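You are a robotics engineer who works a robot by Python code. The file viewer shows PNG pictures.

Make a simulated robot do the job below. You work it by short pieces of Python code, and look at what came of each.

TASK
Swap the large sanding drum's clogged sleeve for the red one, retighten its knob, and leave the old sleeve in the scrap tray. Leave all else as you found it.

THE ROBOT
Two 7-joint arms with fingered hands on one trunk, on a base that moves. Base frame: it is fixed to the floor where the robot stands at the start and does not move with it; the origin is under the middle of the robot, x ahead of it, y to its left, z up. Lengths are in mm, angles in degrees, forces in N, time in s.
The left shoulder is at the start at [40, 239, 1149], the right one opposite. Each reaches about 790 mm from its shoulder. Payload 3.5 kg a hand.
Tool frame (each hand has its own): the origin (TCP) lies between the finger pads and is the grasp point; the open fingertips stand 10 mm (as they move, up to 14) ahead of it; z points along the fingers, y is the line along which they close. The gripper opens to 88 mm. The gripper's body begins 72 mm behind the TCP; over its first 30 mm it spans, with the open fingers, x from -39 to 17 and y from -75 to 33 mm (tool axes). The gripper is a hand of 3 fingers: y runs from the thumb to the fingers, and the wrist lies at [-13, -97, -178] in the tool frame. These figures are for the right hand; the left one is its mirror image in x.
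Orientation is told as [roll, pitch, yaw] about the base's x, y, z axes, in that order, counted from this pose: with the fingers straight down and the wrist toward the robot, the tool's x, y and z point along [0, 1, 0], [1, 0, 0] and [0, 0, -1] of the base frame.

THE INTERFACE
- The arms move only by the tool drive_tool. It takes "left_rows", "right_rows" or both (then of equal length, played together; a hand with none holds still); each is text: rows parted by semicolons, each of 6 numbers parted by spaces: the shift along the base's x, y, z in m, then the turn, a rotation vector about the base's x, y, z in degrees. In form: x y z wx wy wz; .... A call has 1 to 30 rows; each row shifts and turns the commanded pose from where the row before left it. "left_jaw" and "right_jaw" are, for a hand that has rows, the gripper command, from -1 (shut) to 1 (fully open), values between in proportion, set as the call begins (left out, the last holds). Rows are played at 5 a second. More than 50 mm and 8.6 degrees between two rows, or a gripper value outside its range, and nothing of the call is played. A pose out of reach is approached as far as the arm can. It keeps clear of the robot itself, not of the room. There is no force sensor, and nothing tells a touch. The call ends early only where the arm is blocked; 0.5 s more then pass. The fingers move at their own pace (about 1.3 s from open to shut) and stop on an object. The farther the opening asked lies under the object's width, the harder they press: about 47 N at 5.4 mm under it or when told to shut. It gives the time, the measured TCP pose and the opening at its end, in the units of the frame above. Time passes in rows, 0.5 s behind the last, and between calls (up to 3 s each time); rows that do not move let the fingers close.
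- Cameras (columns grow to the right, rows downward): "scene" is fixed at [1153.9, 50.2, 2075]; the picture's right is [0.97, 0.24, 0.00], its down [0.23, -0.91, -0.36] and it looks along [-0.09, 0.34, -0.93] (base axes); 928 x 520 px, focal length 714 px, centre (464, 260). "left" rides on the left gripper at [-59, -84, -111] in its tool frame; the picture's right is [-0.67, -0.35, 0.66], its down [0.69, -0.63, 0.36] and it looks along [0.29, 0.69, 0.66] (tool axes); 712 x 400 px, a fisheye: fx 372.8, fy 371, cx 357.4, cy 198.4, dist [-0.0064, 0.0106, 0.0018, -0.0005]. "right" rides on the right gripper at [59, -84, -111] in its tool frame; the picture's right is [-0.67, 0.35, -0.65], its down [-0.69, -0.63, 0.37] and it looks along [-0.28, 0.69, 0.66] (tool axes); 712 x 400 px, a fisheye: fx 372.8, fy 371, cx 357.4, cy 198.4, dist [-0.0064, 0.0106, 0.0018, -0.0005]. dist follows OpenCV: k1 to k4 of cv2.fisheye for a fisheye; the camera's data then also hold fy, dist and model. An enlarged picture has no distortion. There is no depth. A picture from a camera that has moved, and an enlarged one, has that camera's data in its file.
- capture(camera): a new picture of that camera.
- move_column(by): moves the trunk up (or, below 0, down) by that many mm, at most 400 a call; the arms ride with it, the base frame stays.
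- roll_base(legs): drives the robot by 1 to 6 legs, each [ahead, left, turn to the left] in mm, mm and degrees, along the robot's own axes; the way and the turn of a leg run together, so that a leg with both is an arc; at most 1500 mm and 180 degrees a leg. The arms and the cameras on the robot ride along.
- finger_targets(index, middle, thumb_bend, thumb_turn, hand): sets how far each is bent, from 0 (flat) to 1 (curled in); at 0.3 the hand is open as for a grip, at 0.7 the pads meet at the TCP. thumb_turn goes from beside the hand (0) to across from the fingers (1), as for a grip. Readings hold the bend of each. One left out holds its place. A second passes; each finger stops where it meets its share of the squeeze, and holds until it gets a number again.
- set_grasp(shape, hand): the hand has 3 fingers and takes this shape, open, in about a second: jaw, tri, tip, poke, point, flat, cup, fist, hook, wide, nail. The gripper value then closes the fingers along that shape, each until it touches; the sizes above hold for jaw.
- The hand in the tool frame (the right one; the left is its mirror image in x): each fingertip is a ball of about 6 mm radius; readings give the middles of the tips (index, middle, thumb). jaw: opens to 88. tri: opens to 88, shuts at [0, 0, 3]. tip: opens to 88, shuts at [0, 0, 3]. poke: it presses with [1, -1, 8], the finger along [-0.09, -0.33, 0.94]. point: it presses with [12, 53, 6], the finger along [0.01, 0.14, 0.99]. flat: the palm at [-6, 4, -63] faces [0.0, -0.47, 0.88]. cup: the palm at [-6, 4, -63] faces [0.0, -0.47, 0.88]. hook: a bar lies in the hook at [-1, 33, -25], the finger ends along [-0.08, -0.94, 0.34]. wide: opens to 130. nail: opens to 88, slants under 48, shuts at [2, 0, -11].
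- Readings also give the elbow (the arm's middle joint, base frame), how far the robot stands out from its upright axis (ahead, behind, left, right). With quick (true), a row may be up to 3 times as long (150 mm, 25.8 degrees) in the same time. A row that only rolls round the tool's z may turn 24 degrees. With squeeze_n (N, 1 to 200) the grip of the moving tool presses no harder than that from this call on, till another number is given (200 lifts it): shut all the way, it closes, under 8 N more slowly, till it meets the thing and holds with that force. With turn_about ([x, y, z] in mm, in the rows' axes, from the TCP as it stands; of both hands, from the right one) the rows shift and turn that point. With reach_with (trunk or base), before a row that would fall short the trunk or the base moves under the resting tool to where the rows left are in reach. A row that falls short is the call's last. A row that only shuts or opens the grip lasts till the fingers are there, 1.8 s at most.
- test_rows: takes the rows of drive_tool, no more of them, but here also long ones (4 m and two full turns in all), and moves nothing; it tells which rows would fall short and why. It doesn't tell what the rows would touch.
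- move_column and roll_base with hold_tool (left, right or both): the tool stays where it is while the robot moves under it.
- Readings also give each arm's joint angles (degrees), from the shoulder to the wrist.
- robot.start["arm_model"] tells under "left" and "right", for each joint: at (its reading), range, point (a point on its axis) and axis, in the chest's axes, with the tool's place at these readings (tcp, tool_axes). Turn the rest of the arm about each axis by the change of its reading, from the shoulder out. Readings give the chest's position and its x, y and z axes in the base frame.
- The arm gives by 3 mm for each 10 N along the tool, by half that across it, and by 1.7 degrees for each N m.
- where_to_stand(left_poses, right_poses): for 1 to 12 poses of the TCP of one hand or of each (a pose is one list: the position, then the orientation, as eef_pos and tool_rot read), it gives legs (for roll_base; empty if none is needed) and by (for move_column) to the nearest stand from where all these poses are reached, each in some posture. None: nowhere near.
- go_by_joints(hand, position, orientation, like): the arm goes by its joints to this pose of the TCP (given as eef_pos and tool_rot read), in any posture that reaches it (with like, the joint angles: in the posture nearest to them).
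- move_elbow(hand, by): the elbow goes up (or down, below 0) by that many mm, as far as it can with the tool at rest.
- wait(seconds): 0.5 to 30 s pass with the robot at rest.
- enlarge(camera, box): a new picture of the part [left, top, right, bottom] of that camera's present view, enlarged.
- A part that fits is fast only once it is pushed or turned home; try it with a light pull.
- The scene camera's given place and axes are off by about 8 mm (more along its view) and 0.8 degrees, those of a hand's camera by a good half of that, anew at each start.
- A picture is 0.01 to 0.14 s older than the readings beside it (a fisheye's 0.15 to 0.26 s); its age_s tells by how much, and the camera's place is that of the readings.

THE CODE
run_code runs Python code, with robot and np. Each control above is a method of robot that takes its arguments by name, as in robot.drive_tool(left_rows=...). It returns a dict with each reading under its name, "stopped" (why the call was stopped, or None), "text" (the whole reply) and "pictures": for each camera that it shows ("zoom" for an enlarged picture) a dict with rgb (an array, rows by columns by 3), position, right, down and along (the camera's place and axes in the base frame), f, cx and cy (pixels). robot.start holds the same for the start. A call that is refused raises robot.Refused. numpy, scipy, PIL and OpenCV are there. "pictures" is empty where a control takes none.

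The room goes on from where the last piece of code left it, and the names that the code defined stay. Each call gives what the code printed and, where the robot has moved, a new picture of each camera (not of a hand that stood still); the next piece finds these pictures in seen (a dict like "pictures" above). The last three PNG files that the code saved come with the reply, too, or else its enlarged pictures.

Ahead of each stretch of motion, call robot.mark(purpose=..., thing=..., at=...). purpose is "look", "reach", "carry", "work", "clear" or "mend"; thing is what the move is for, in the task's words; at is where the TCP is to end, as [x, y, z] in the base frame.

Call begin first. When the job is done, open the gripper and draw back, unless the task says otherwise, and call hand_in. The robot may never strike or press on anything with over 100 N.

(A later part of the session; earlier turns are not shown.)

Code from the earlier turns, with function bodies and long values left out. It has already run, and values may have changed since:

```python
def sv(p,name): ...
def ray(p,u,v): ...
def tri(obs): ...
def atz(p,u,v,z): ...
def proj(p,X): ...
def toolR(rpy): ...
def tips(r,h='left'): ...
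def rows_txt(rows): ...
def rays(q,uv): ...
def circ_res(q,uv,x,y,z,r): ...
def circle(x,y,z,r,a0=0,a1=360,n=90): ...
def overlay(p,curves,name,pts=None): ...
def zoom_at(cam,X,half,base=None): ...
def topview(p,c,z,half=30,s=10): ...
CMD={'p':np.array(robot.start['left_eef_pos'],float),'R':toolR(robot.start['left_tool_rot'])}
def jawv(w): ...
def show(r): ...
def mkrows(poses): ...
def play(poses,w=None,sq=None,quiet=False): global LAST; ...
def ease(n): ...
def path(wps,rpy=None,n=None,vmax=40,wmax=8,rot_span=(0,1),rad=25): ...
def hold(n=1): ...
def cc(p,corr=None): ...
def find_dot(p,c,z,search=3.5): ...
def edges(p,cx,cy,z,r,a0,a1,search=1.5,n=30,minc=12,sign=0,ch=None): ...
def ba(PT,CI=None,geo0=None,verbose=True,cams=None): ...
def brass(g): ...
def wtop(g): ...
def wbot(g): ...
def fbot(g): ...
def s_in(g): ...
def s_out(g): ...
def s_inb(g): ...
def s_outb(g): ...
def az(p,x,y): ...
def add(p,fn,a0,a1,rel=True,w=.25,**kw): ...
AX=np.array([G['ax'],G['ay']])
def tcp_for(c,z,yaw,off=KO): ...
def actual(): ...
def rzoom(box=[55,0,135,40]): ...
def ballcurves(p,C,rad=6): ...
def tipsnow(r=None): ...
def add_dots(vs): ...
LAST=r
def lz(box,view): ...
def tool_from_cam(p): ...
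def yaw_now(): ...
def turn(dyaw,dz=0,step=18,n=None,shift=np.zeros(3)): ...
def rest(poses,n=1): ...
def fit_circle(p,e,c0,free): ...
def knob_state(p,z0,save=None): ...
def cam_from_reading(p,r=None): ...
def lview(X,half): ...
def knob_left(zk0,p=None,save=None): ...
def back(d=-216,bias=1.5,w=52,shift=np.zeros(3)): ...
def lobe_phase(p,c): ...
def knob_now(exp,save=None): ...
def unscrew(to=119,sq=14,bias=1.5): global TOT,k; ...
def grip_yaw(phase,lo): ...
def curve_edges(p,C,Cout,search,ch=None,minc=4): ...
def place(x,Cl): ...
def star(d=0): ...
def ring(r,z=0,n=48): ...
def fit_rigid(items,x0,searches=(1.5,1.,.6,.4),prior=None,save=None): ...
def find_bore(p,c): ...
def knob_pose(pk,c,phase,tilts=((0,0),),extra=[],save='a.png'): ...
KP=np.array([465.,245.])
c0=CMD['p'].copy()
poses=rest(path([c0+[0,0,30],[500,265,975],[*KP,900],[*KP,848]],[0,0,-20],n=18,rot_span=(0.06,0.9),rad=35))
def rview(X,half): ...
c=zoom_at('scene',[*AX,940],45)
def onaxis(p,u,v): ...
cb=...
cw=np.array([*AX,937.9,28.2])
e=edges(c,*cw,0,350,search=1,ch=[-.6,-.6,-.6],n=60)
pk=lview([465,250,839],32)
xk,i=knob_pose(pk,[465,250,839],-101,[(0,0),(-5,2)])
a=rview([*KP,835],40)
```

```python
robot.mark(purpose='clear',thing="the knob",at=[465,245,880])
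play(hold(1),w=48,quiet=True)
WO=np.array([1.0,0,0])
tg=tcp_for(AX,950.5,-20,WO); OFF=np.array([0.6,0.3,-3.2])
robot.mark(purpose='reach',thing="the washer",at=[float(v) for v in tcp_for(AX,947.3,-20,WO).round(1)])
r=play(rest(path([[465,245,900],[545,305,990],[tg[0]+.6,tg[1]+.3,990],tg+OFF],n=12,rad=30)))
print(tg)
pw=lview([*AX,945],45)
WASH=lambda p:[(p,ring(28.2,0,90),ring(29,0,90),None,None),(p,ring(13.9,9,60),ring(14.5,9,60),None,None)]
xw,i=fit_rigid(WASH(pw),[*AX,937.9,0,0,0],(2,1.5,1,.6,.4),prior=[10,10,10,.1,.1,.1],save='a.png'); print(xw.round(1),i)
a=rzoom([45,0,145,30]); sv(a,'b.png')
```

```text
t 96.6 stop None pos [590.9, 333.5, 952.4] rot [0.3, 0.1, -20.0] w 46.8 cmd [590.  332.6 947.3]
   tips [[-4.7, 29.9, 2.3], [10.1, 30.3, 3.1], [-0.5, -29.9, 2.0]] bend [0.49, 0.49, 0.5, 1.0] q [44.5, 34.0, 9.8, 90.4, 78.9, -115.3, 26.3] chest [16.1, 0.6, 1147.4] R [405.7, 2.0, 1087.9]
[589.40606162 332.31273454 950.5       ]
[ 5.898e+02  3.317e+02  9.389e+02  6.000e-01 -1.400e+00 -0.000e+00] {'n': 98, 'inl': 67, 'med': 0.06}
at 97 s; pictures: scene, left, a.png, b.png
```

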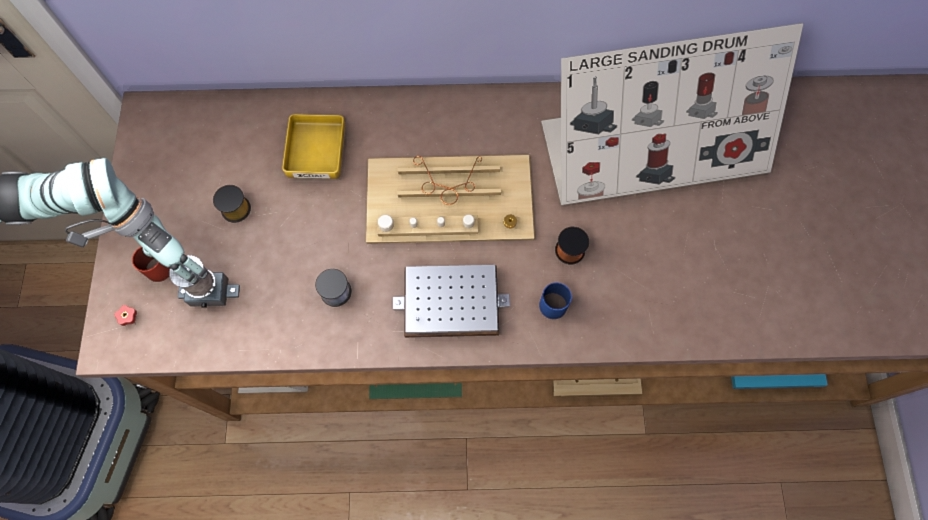

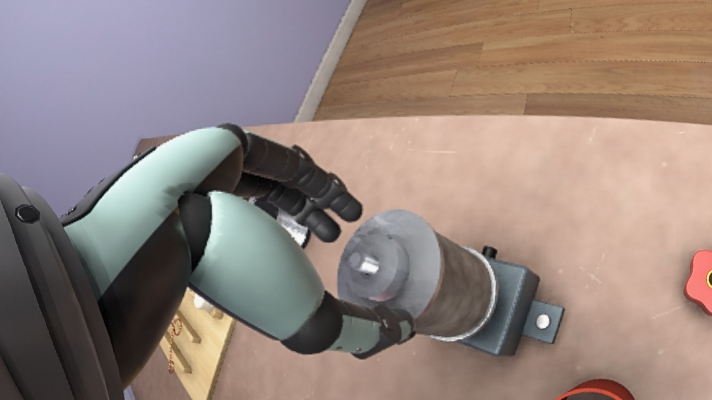

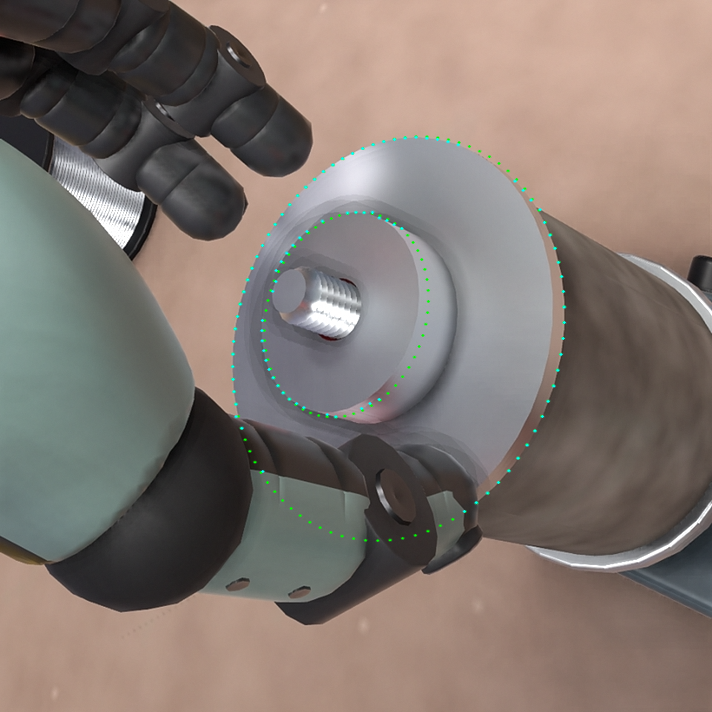

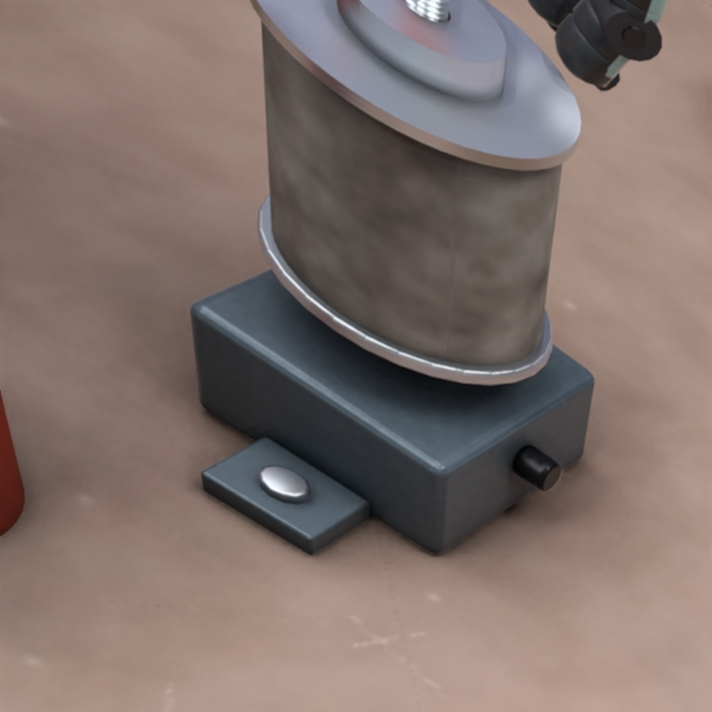

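```python
np.set_printoptions(suppress=True,linewidth=160)
def side(p,c,lo,hi):
    """mask: points whose azimuth round c differs from the camera's by lo..hi degrees"""
    a0=az(p,c[0],c[1])
    def m(Pw,E):
        d=np.abs((np.degrees(np.arctan2(Pw[:,1]-c[1],Pw[:,0]-c[0]))-a0+180)%360-180); return (d>=lo)&(d<=hi)
    return m
def WASH(p,c): return [(p,ring(28.25,0,120),ring(29,0,120),None,side(p,c,88,180)),(p,ring(28.25,-3,120),ring(29,-3,120),None,side(p,c,0,70)),(p,ring(13.9,9,60),ring(14.5,9,60),None,side(p,c,0,110))]
xw,i=fit_rigid(WASH(pw,AX),[589.8,332.5,938.9,0,0,0],(1.5,1,.6,.4),prior=[10,10,10,.01,.01,.1],save='a.png'); print(xw.round(1),i)
def in_tool(X,r=None):
    r=r or LAST; return toolR(r['left_tool_rot']).T@(np.array(X[:3])-r['left_eef_pos'])
print(in_tool(xw).round(1))
```

```text
[592.  332.2 937.4   0.   -0.    0. ] {'n': 116, 'inl': 114, 'med': 0.031}
[-0.9  1.5 15. ]
at 97 s; pictures: a.png
```

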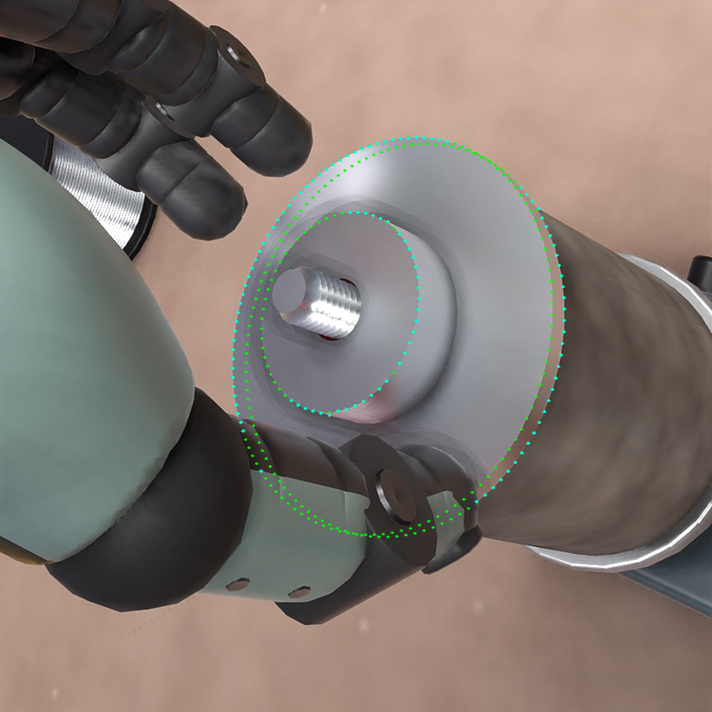

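```python
T=tips(LAST); q=cc(pw); print(proj(q,T).round(1),[round(6*q['f']/np.linalg.norm(t-q['position']),1) for t in T])
overlay(pw,ballcurves(pw,T,5.5),'a.png');
```

```text
[[266.5 144.6]
 [206.4 208.5]
 [414.2 508.3]] [np.float64(39.5), np.float64(38.1), np.float64(48.4)]
at 97 s; pictures: a.png
```

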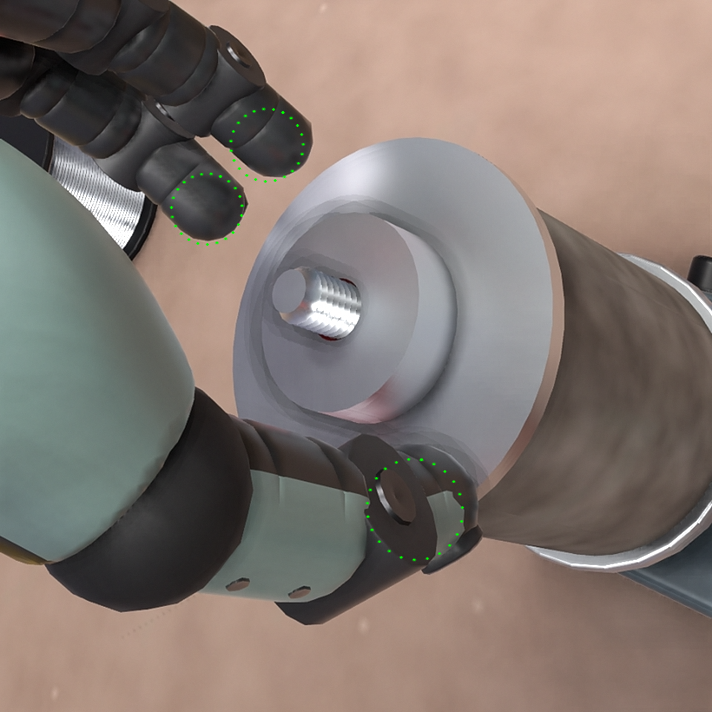

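```python
r=play(path([CMD['p']+[0.8,-2.2,-5.6]],n=2),w=40,quiet=True)
r=play(hold(2),w=0,sq=12)
pw=lview([*AX,945],45)
xw,i=fit_rigid(WASH(pw,AX),[*(np.array(LAST['left_eef_pos'])+toolR(LAST['left_tool_rot'])@[1,0,9.4]),0,0,0],(2,1.5,1,.6,.4),prior=[10,10,10,.01,.01,.1],save='a.png'); print(xw.round(1),i,in_tool(xw).round(1))
a=rzoom([45,0,145,30]); sv(a,'b.png')
```

```text
t 98.3 stop None pos [590.4, 330.8, 947.2] rot [0.3, 0.2, -20.0] w 33.1 cmd [590.8 330.4 941.7]
   tips [[-4.9, 24.7, 4.4], [10.0, 28.7, 2.4], [-0.4, -21.4, 3.1]] bend [0.52, 0.49, 0.59, 1.0] q [44.1, 33.6, 9.5, 90.4, 78.1, -114.5, 25.9] chest [15.2, 1.0, 1147.6] R [405.1, 1.8, 1088.1]
[591.1 332.8 937.6  -0.   -0.    0. ] {'n': 87, 'inl': 77, 'med': 0.053} [ 2.1 -0.   9.6]
at 98 s; pictures: scene, left, a.png, b.png
```

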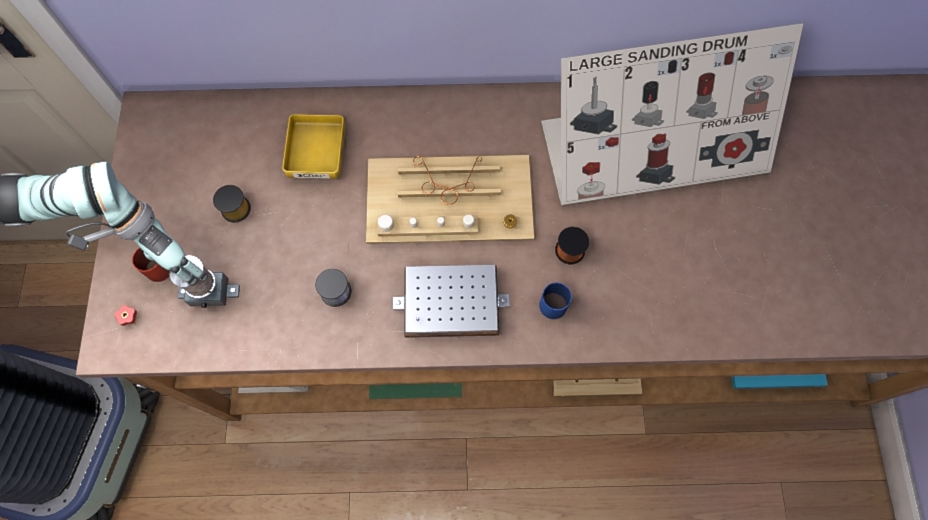

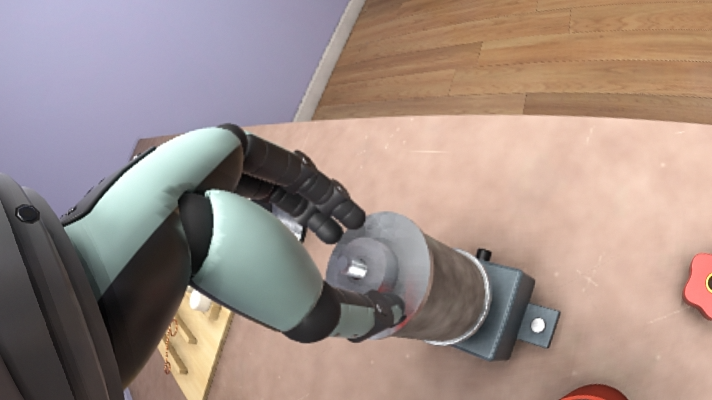

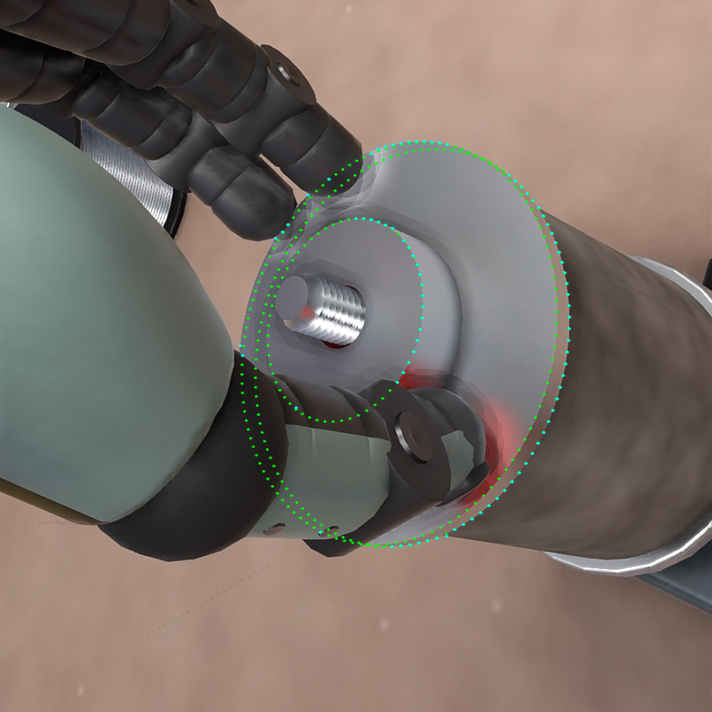

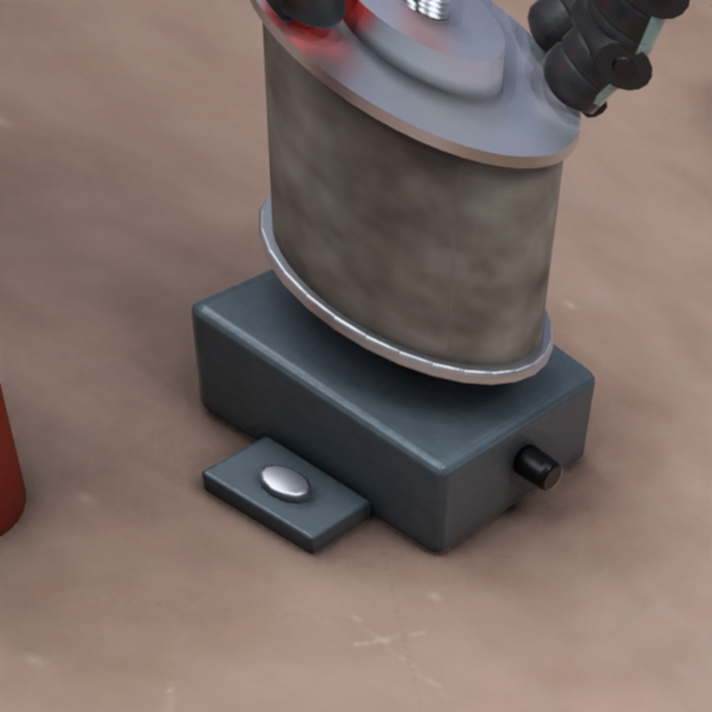

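```python
robot.mark(purpose='reach',thing="the washer",at=[590.4,331,948.6])
r=play(rest(path([CMD['p']+[0,0.4,1.6]],n=1),3))
def washer_now(c,tilt=.01,save='a.png',x0=(0,0)):
    pw=lview(np.array(c)+[0,0,5],45)
    return fit_rigid(WASH(pw,c),[*c,*x0,0],(2,1.5,1,.6,.4),prior=[10,10,10,tilt,tilt,.1],save=save)
def from_tool(v,r=None):
    r=r or LAST; return np.array(r['left_eef_pos'])+toolR(r['left_tool_rot'])@np.array(v,float)
xw,i=washer_now(from_tool([1.6,0,10.8]),10); print(xw.round(1),i,in_tool(xw).round(1))
a=rzoom([45,0,145,30]); sv(a,'b.png')
```

```text
t 99.6 stop None pos [589.9, 332.7, 947.3] rot [0.3, 0.1, -20.0] w 24.9 cmd [590.8 330.8 943.3]
   tips [[-5.3, 18.4, 1.6], [8.5, 22.2, 2.7], [-1.5, -15.3, 2.3]] bend [0.6, 0.56, 0.62, 1.0] q [44.0, 33.7, 9.5, 90.4, 78.1, -114.4, 25.8] chest [14.9, 2.0, 1147.7] R [404.8, 2.5, 1088.3]
[593.  333.2 935.4  -0.2   4.6  -0. ] {'n': 75, 'inl': 57, 'med': 0.072} [ 1.5  2.7 11.9]
at 100 s; pictures: scene, left, a.png, b.png
```

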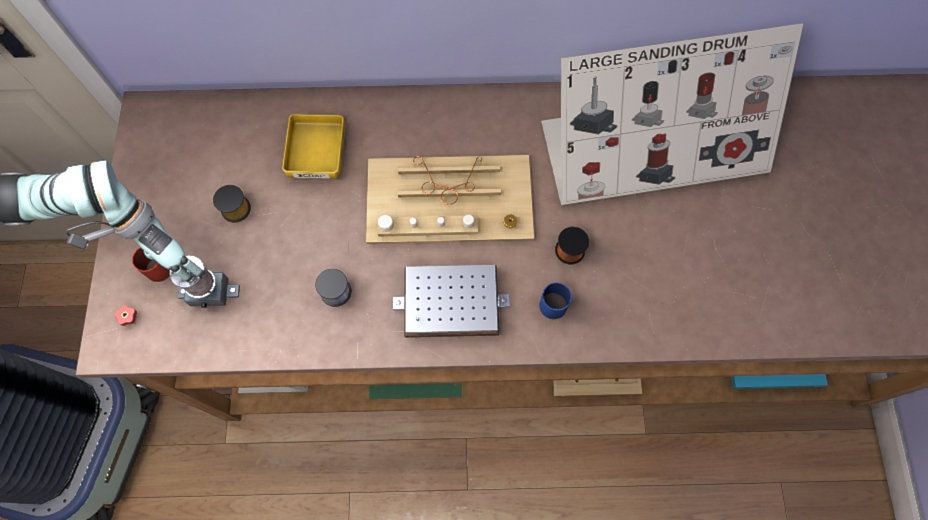

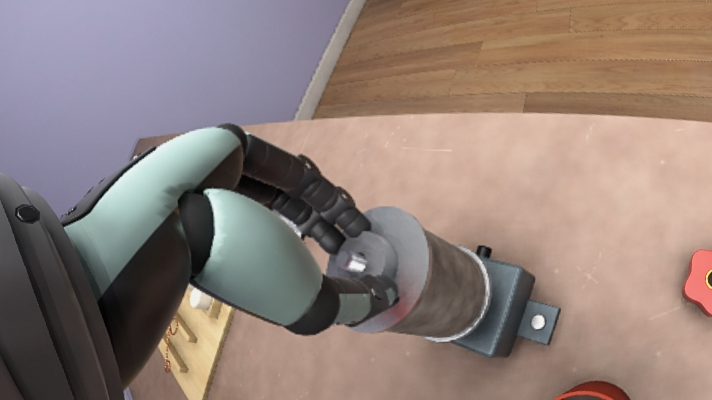

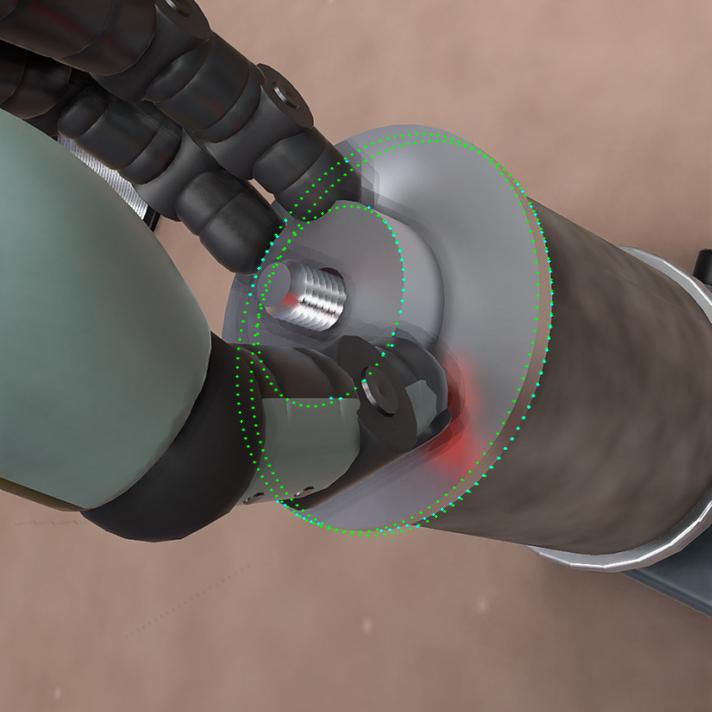

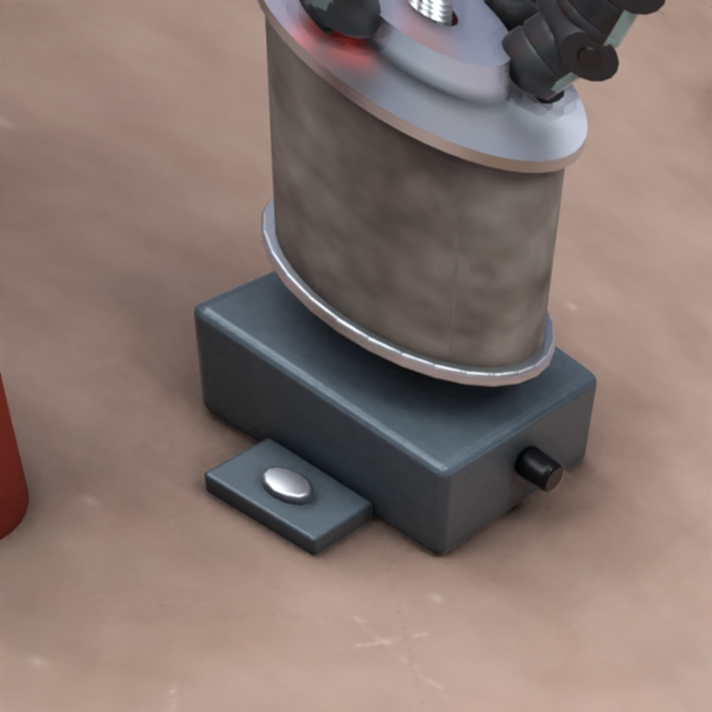

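```python
robot.mark(purpose='carry',thing="the washer, to the table",at=[555,248,835])
c0=CMD['p'].copy()
r=play(rest(path([c0+[-.6,.8,3],c0+[-.6,.8,34]],n=6,rad=2)))
xw,i=washer_now(from_tool([1.5,2,10.2]),10); print(xw.round(1),i,in_tool(xw).round(1))
a=rzoom([45,0,145,30]); sv(a,'b.png')
c=zoom_at('scene',[*AX,940],50); sv(c,'c.png')
```

```text
t 101.5 stop None pos [590.0, 332.7, 980.2] rot [0.3, 0.0, -20.1] w 0.0 cmd [590.2 331.6 977.3]
   tips [[-5.5, 7.3, 3.6], [9.4, 10.7, 3.6], [0.1, -3.0, 2.6]] bend [0.68, 0.65, 0.7, 1.0] q [47.4, 35.4, 9.9, 90.7, 82.4, -119.7, 30.2] chest [15.5, 0.7, 1148.4] R [405.7, 2.0, 1087.2]
[587.9 331.7 974.8   1.5   5.1  -0. ] {'n': 34, 'inl': 24, 'med': 0.116} [-1.7 -1.6  5.4]
at 101 s; pictures: scene, left, a.png, b.png, c.png
```

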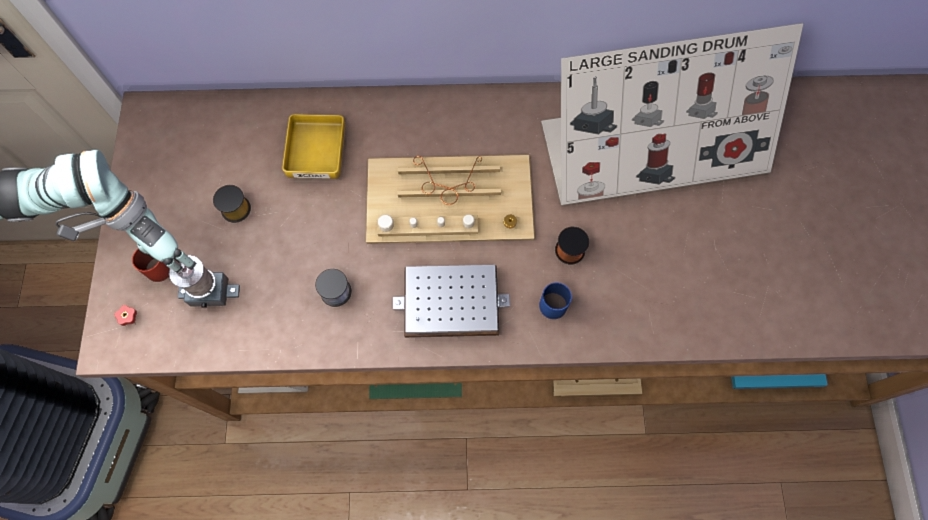

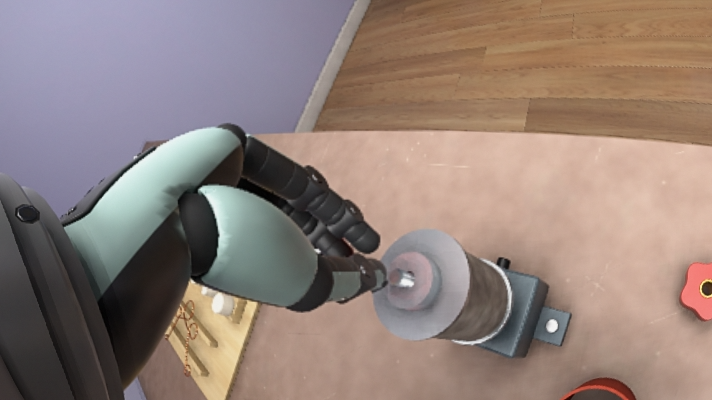

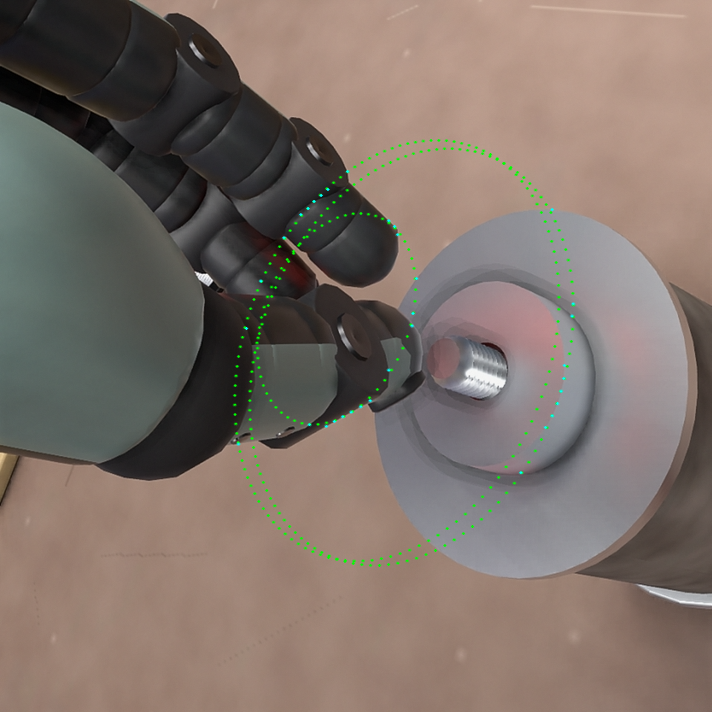

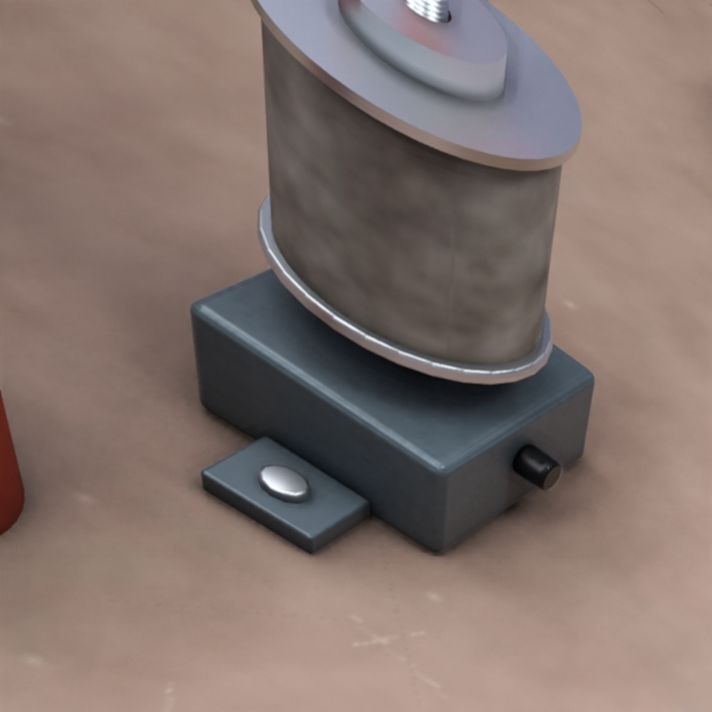

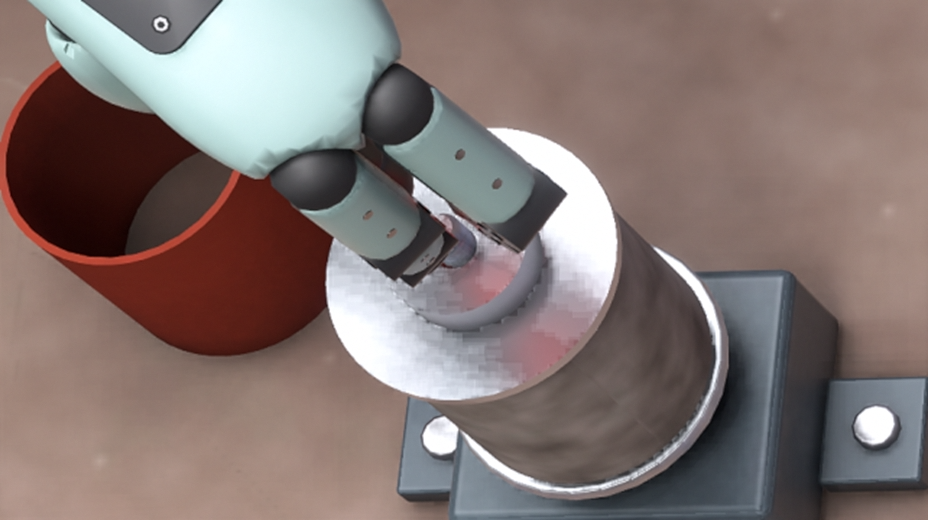

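```python
xw,i=washer_now([*AX,937.9]); print(xw.round(1),i,in_tool(xw).round(1))
def shift_for(X,want):
    "base shift of the TCP that brings world point X to the tool-frame place want"
    return toolR(LAST['left_tool_rot'])@(in_tool(X)-np.array(want,float))
d=shift_for(xw,[1.3,0,12.5]); print(d)
robot.mark(purpose='mend',thing="the washer, gripped anew",at=[590,332,947.3])
c0=CMD['p'].copy()
r=play(rest([(c0+d*e,CMD['R']) for e in (0.03,.15,.45,.8,1)]),w=36)
xw,i=washer_now([*AX,937.9]); print(xw.round(1),i,in_tool(xw).round(1))
a=rzoom([55,0,135,20]); sv(a,'b.png')
```

```text
[590.4 332.1 938.1   0.   -0.   -0. ] {'n': 122, 'inl': 118, 'med': 0.022} [-0.7  0.6 42.1]
[ -0.09215242  -1.92413822 -29.57780203]
t 103.7 stop None pos [589.8, 330.9, 951.4] rot [0.3, 0.0, -20.1] w 33.8 cmd [590.1 329.7 947.7]
   tips [[-5.0, 24.2, 3.5], [9.6, 24.4, 4.4], [0.5, -25.8, 3.1]] bend [0.53, 0.53, 0.55, 1.0] q [44.3, 33.7, 9.5, 90.7, 78.5, -115.1, 26.5] chest [15.2, 0.8, 1148.4] R [405.4, 2.1, 1087.4]
[590.5 332.3 936.4   0.   -0.   -0. ] {'n': 107, 'inl': 105, 'med': 0.029} [ 1.5  0.1 15. ]
at 104 s; pictures: scene, left, a.png, b.png
```

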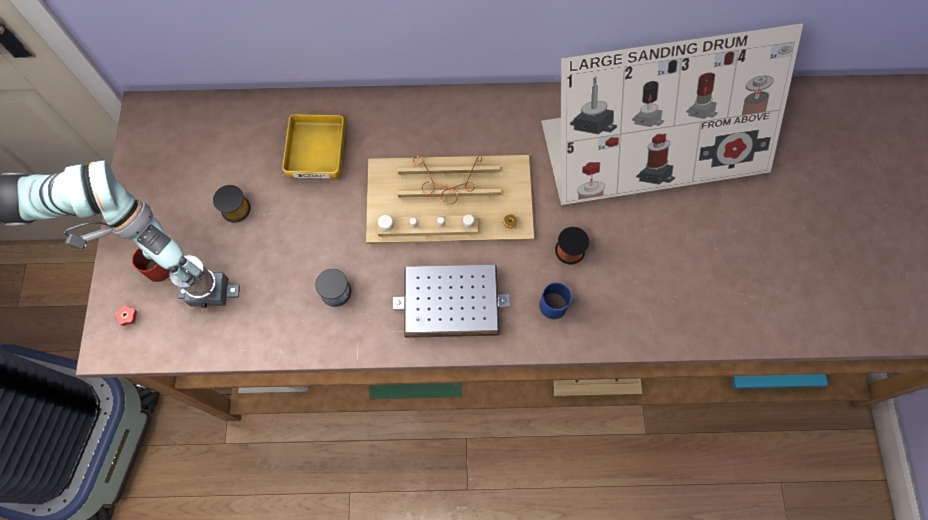

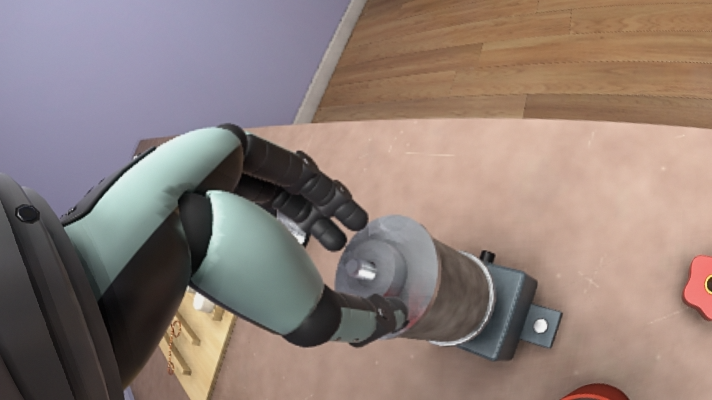

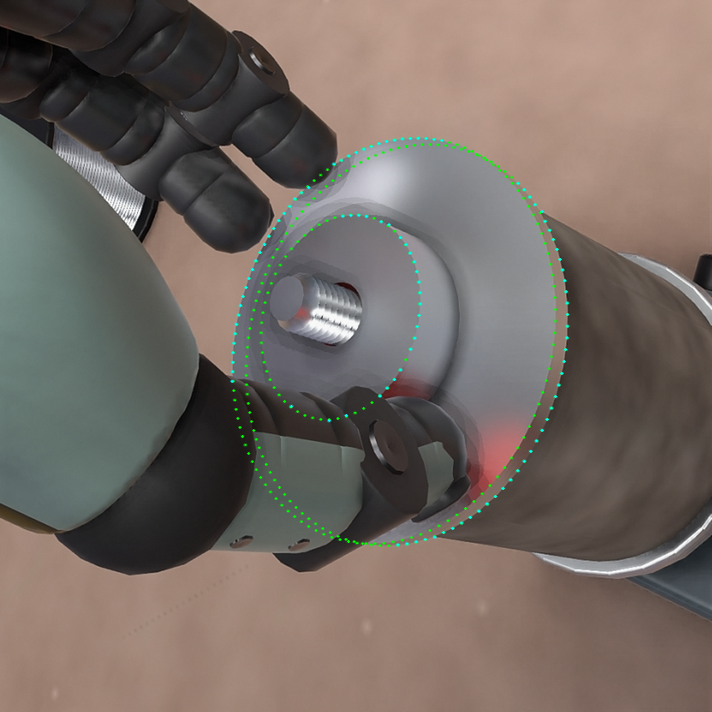

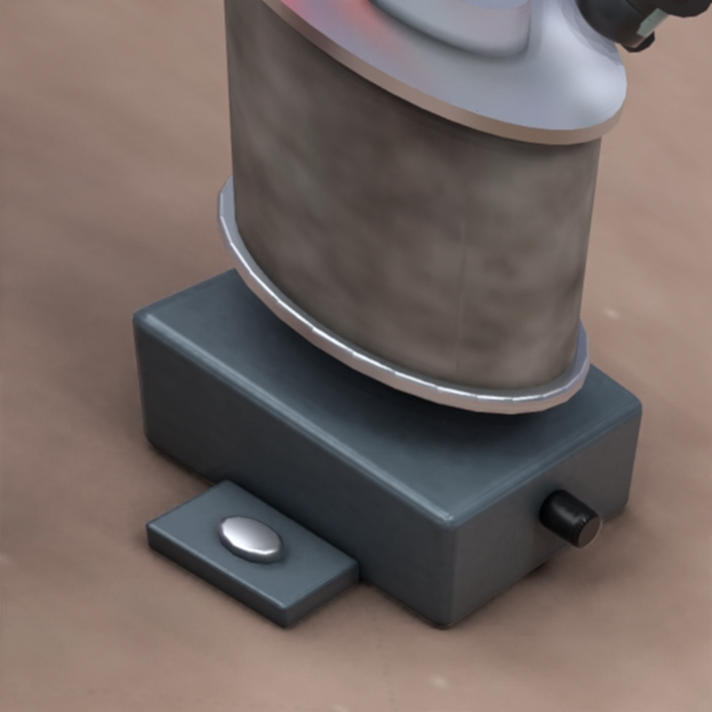

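```python
r=play(rest(path([CMD['p']+[0.1,0,-6.6]],n=3)),w=31)
r=play(rest(path([CMD['p']+[0,0,-0.6]],n=1),2),w=0,sq=14)
xw,i=washer_now(from_tool([1.5,0,9])); print(xw.round(1),i,in_tool(xw).round(1))
a=rzoom([55,0,135,20]); sv(a,'b.png')
```

```text
t 104.5 stop None pos [589.1, 330.3, 947.5] rot [0.4, 0.0, -19.9] w 29.5 cmd [590.2 329.7 941.1]
   tips [[-4.7, 22.8, 3.4], [9.1, 22.6, 2.7], [-0.2, -21.1, 3.1]] bend [0.56, 0.56, 0.57, 1.0] q [43.8, 33.4, 9.5, 90.7, 77.7, -114.1, 25.8] chest [15.8, 0.3, 1147.0] R [404.3, 3.2, 1087.0]
t 105.6 stop None pos [589.7, 329.2, 948.0] rot [0.2, -0.3, -20.0] w 18.3 cmd [590.2 329.7 940.5]
   tips [[-4.9, 14.6, 4.2], [9.2, 15.8, 2.9], [-0.6, -17.6, 3.2]] bend [0.62, 0.61, 0.61, 1.0] q [43.7, 33.3, 9.6, 90.9, 77.6, -113.8, 25.8] chest [15.9, -0.1, 1146.9] R [404.6, 2.8, 1086.8]
[590.2 332.7 938.    0.    0.    0. ] {'n': 90, 'inl': 85, 'med': 0.028} [ 3.4 -0.8 10. ]
at 106 s; pictures: scene, left, a.png, b.png
```

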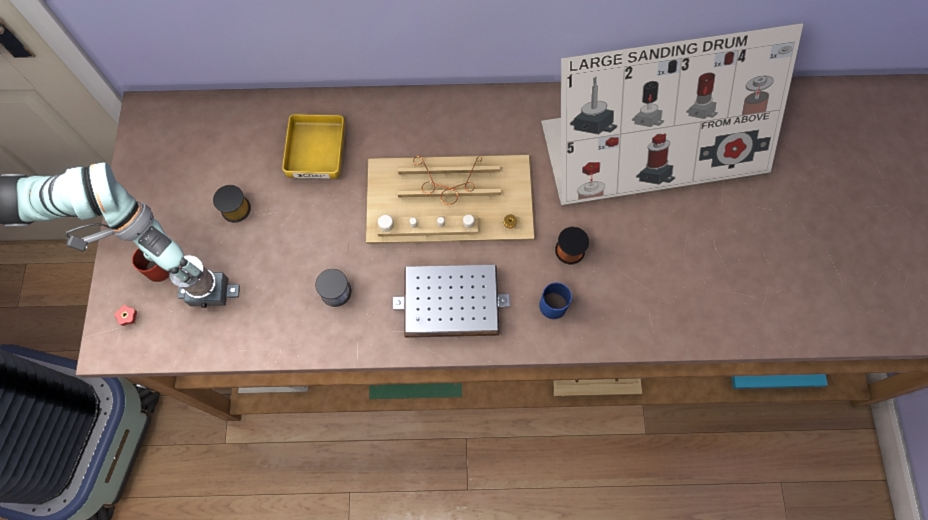

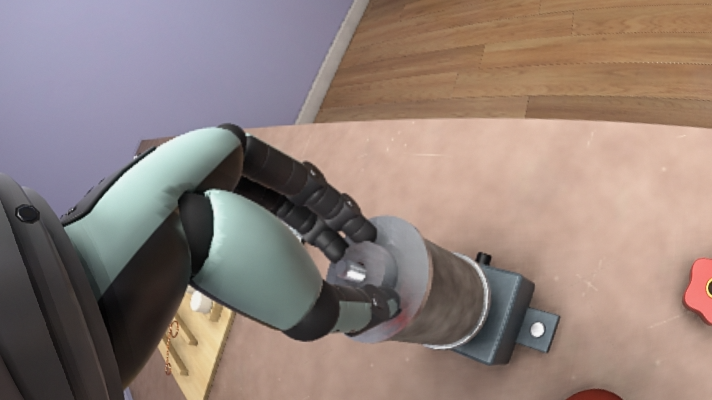

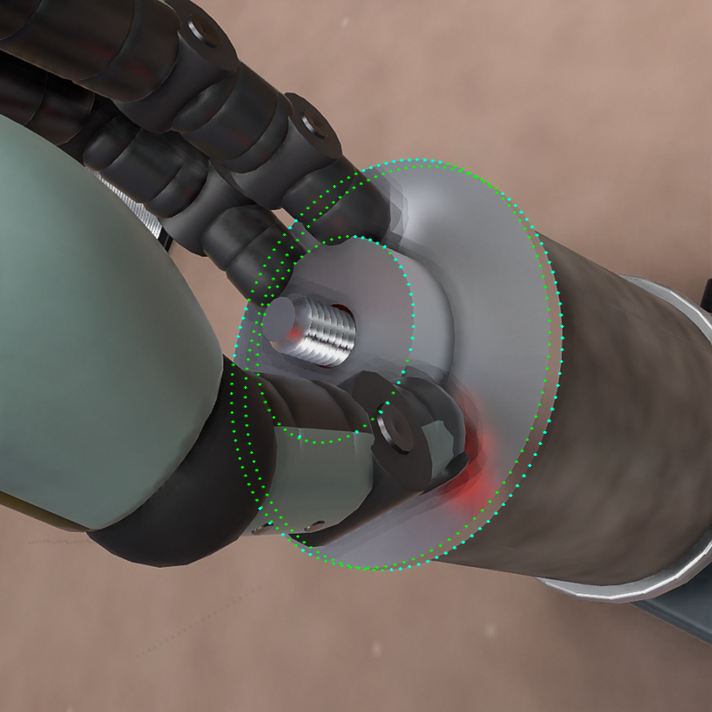

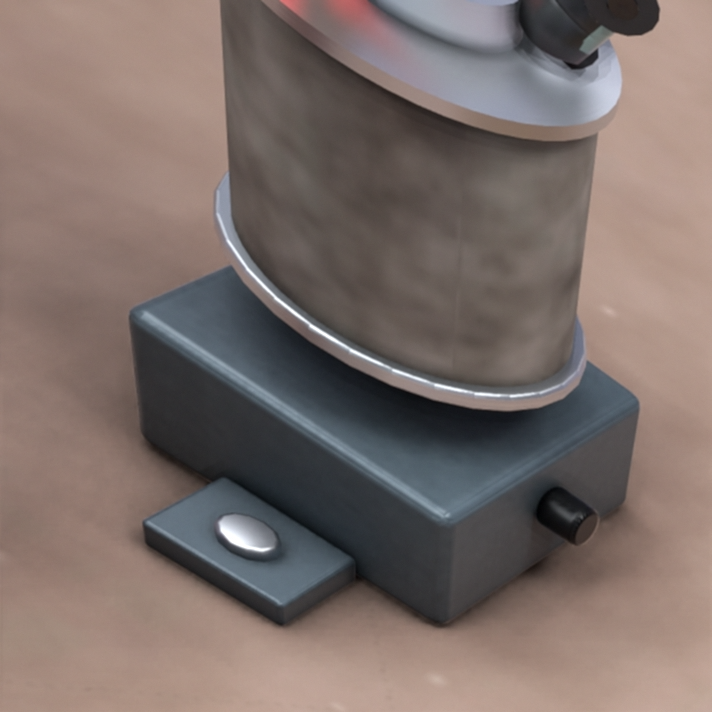

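```python
robot.mark(purpose='carry',thing="the washer, to the table",at=[555,248,835])
c0=CMD['p'].copy()
r=play(rest([(c0+np.array(d),CMD['R']) for d in ([.2,.7,2],[.3,1.2,4],[.3,1.2,6.5],[.3,1.2,9])]))
xw,i=washer_now(from_tool([2.5,-.5,10.2]),10); print(xw.round(1),i,in_tool(xw).round(1))
a=rzoom([55,0,135,20]); sv(a,'b.png')
```

```text
t 106.8 stop None pos [589.8, 329.7, 951.4] rot [0.2, 0.1, -20.1] w 15.3 cmd [590.5 330.9 949.5]
   tips [[-6.0, 13.5, 3.4], [10.2, 16.2, 3.8], [-0.7, -16.9, 3.0]] bend [0.63, 0.61, 0.61, 1.0] q [44.4, 33.9, 9.4, 90.7, 78.8, -115.0, 26.6] chest [15.7, 0.9, 1148.3] R [404.5, 2.3, 1088.6]
[590.7 333.  940.9  -0.7   1.8  -0. ] {'n': 88, 'inl': 86, 'med': 0.016} [ 3.4 -0.2 10.5]
at 107 s; pictures: scene, left, a.png, b.png
```

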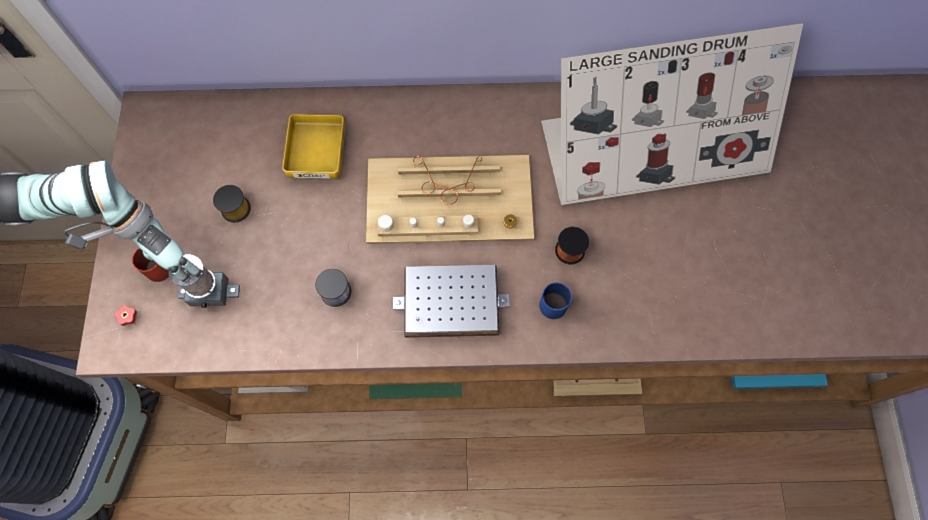

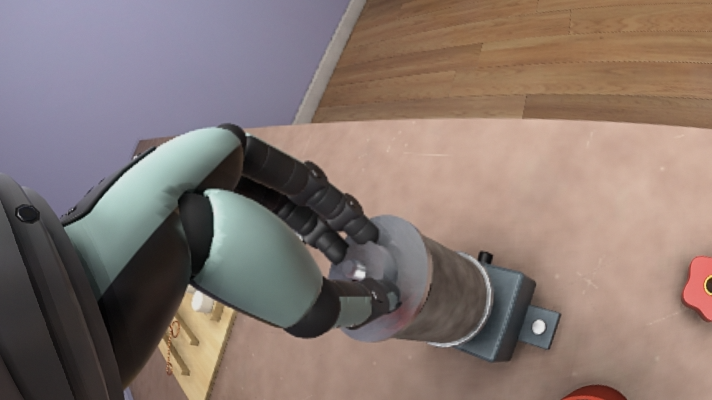

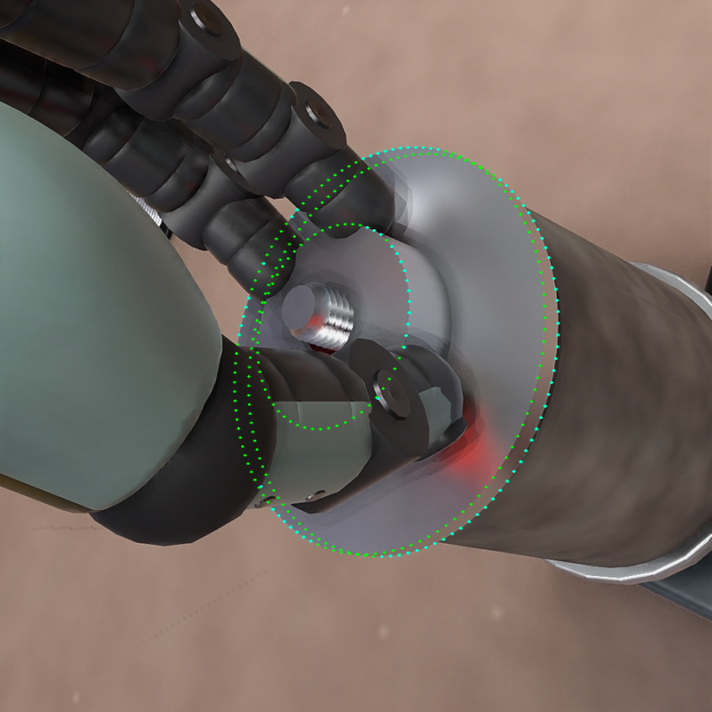

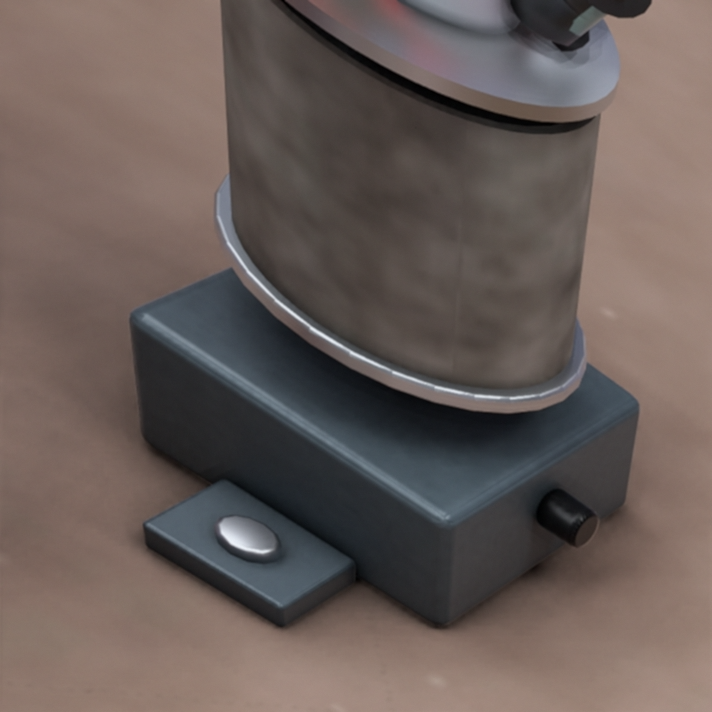

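```python
c0=CMD['p'].copy()
r=play(rest([(c0+np.array([0,0.1,d]),CMD['R']) for d in (3,7,11,15,20,25,29)]))
xw,i=washer_now(from_tool([3.2,-.3,10.6]),10); print(xw.round(1),i,in_tool(xw).round(1))
a=rzoom([55,0,135,20]); sv(a,'b.png')
c=zoom_at('scene',[*AX,940],50); sv(c,'c.png')
```

```text
t 109.5 stop None pos [589.9, 331.4, 981.3] rot [0.2, 0.0, -20.0] w 15.9 cmd [590.5 331.  978.5]
   tips [[-6.5, 8.0, 3.1], [10.0, 17.5, 3.6], [1.1, -15.5, 2.4]] bend [0.68, 0.6, 0.61, 1.0] q [47.6, 35.7, 9.5, 90.8, 82.8, -119.9, 30.8] chest [16.8, 1.5, 1147.6] R [404.4, 2.5, 1087.2]
[596.3 336.5 963.2  -2.   -5.6   0. ] {'n': 38, 'inl': 29, 'med': 0.105} [ 6.9  4.3 18.1]
at 109 s; pictures: scene, left, a.png, b.png, c.png
```

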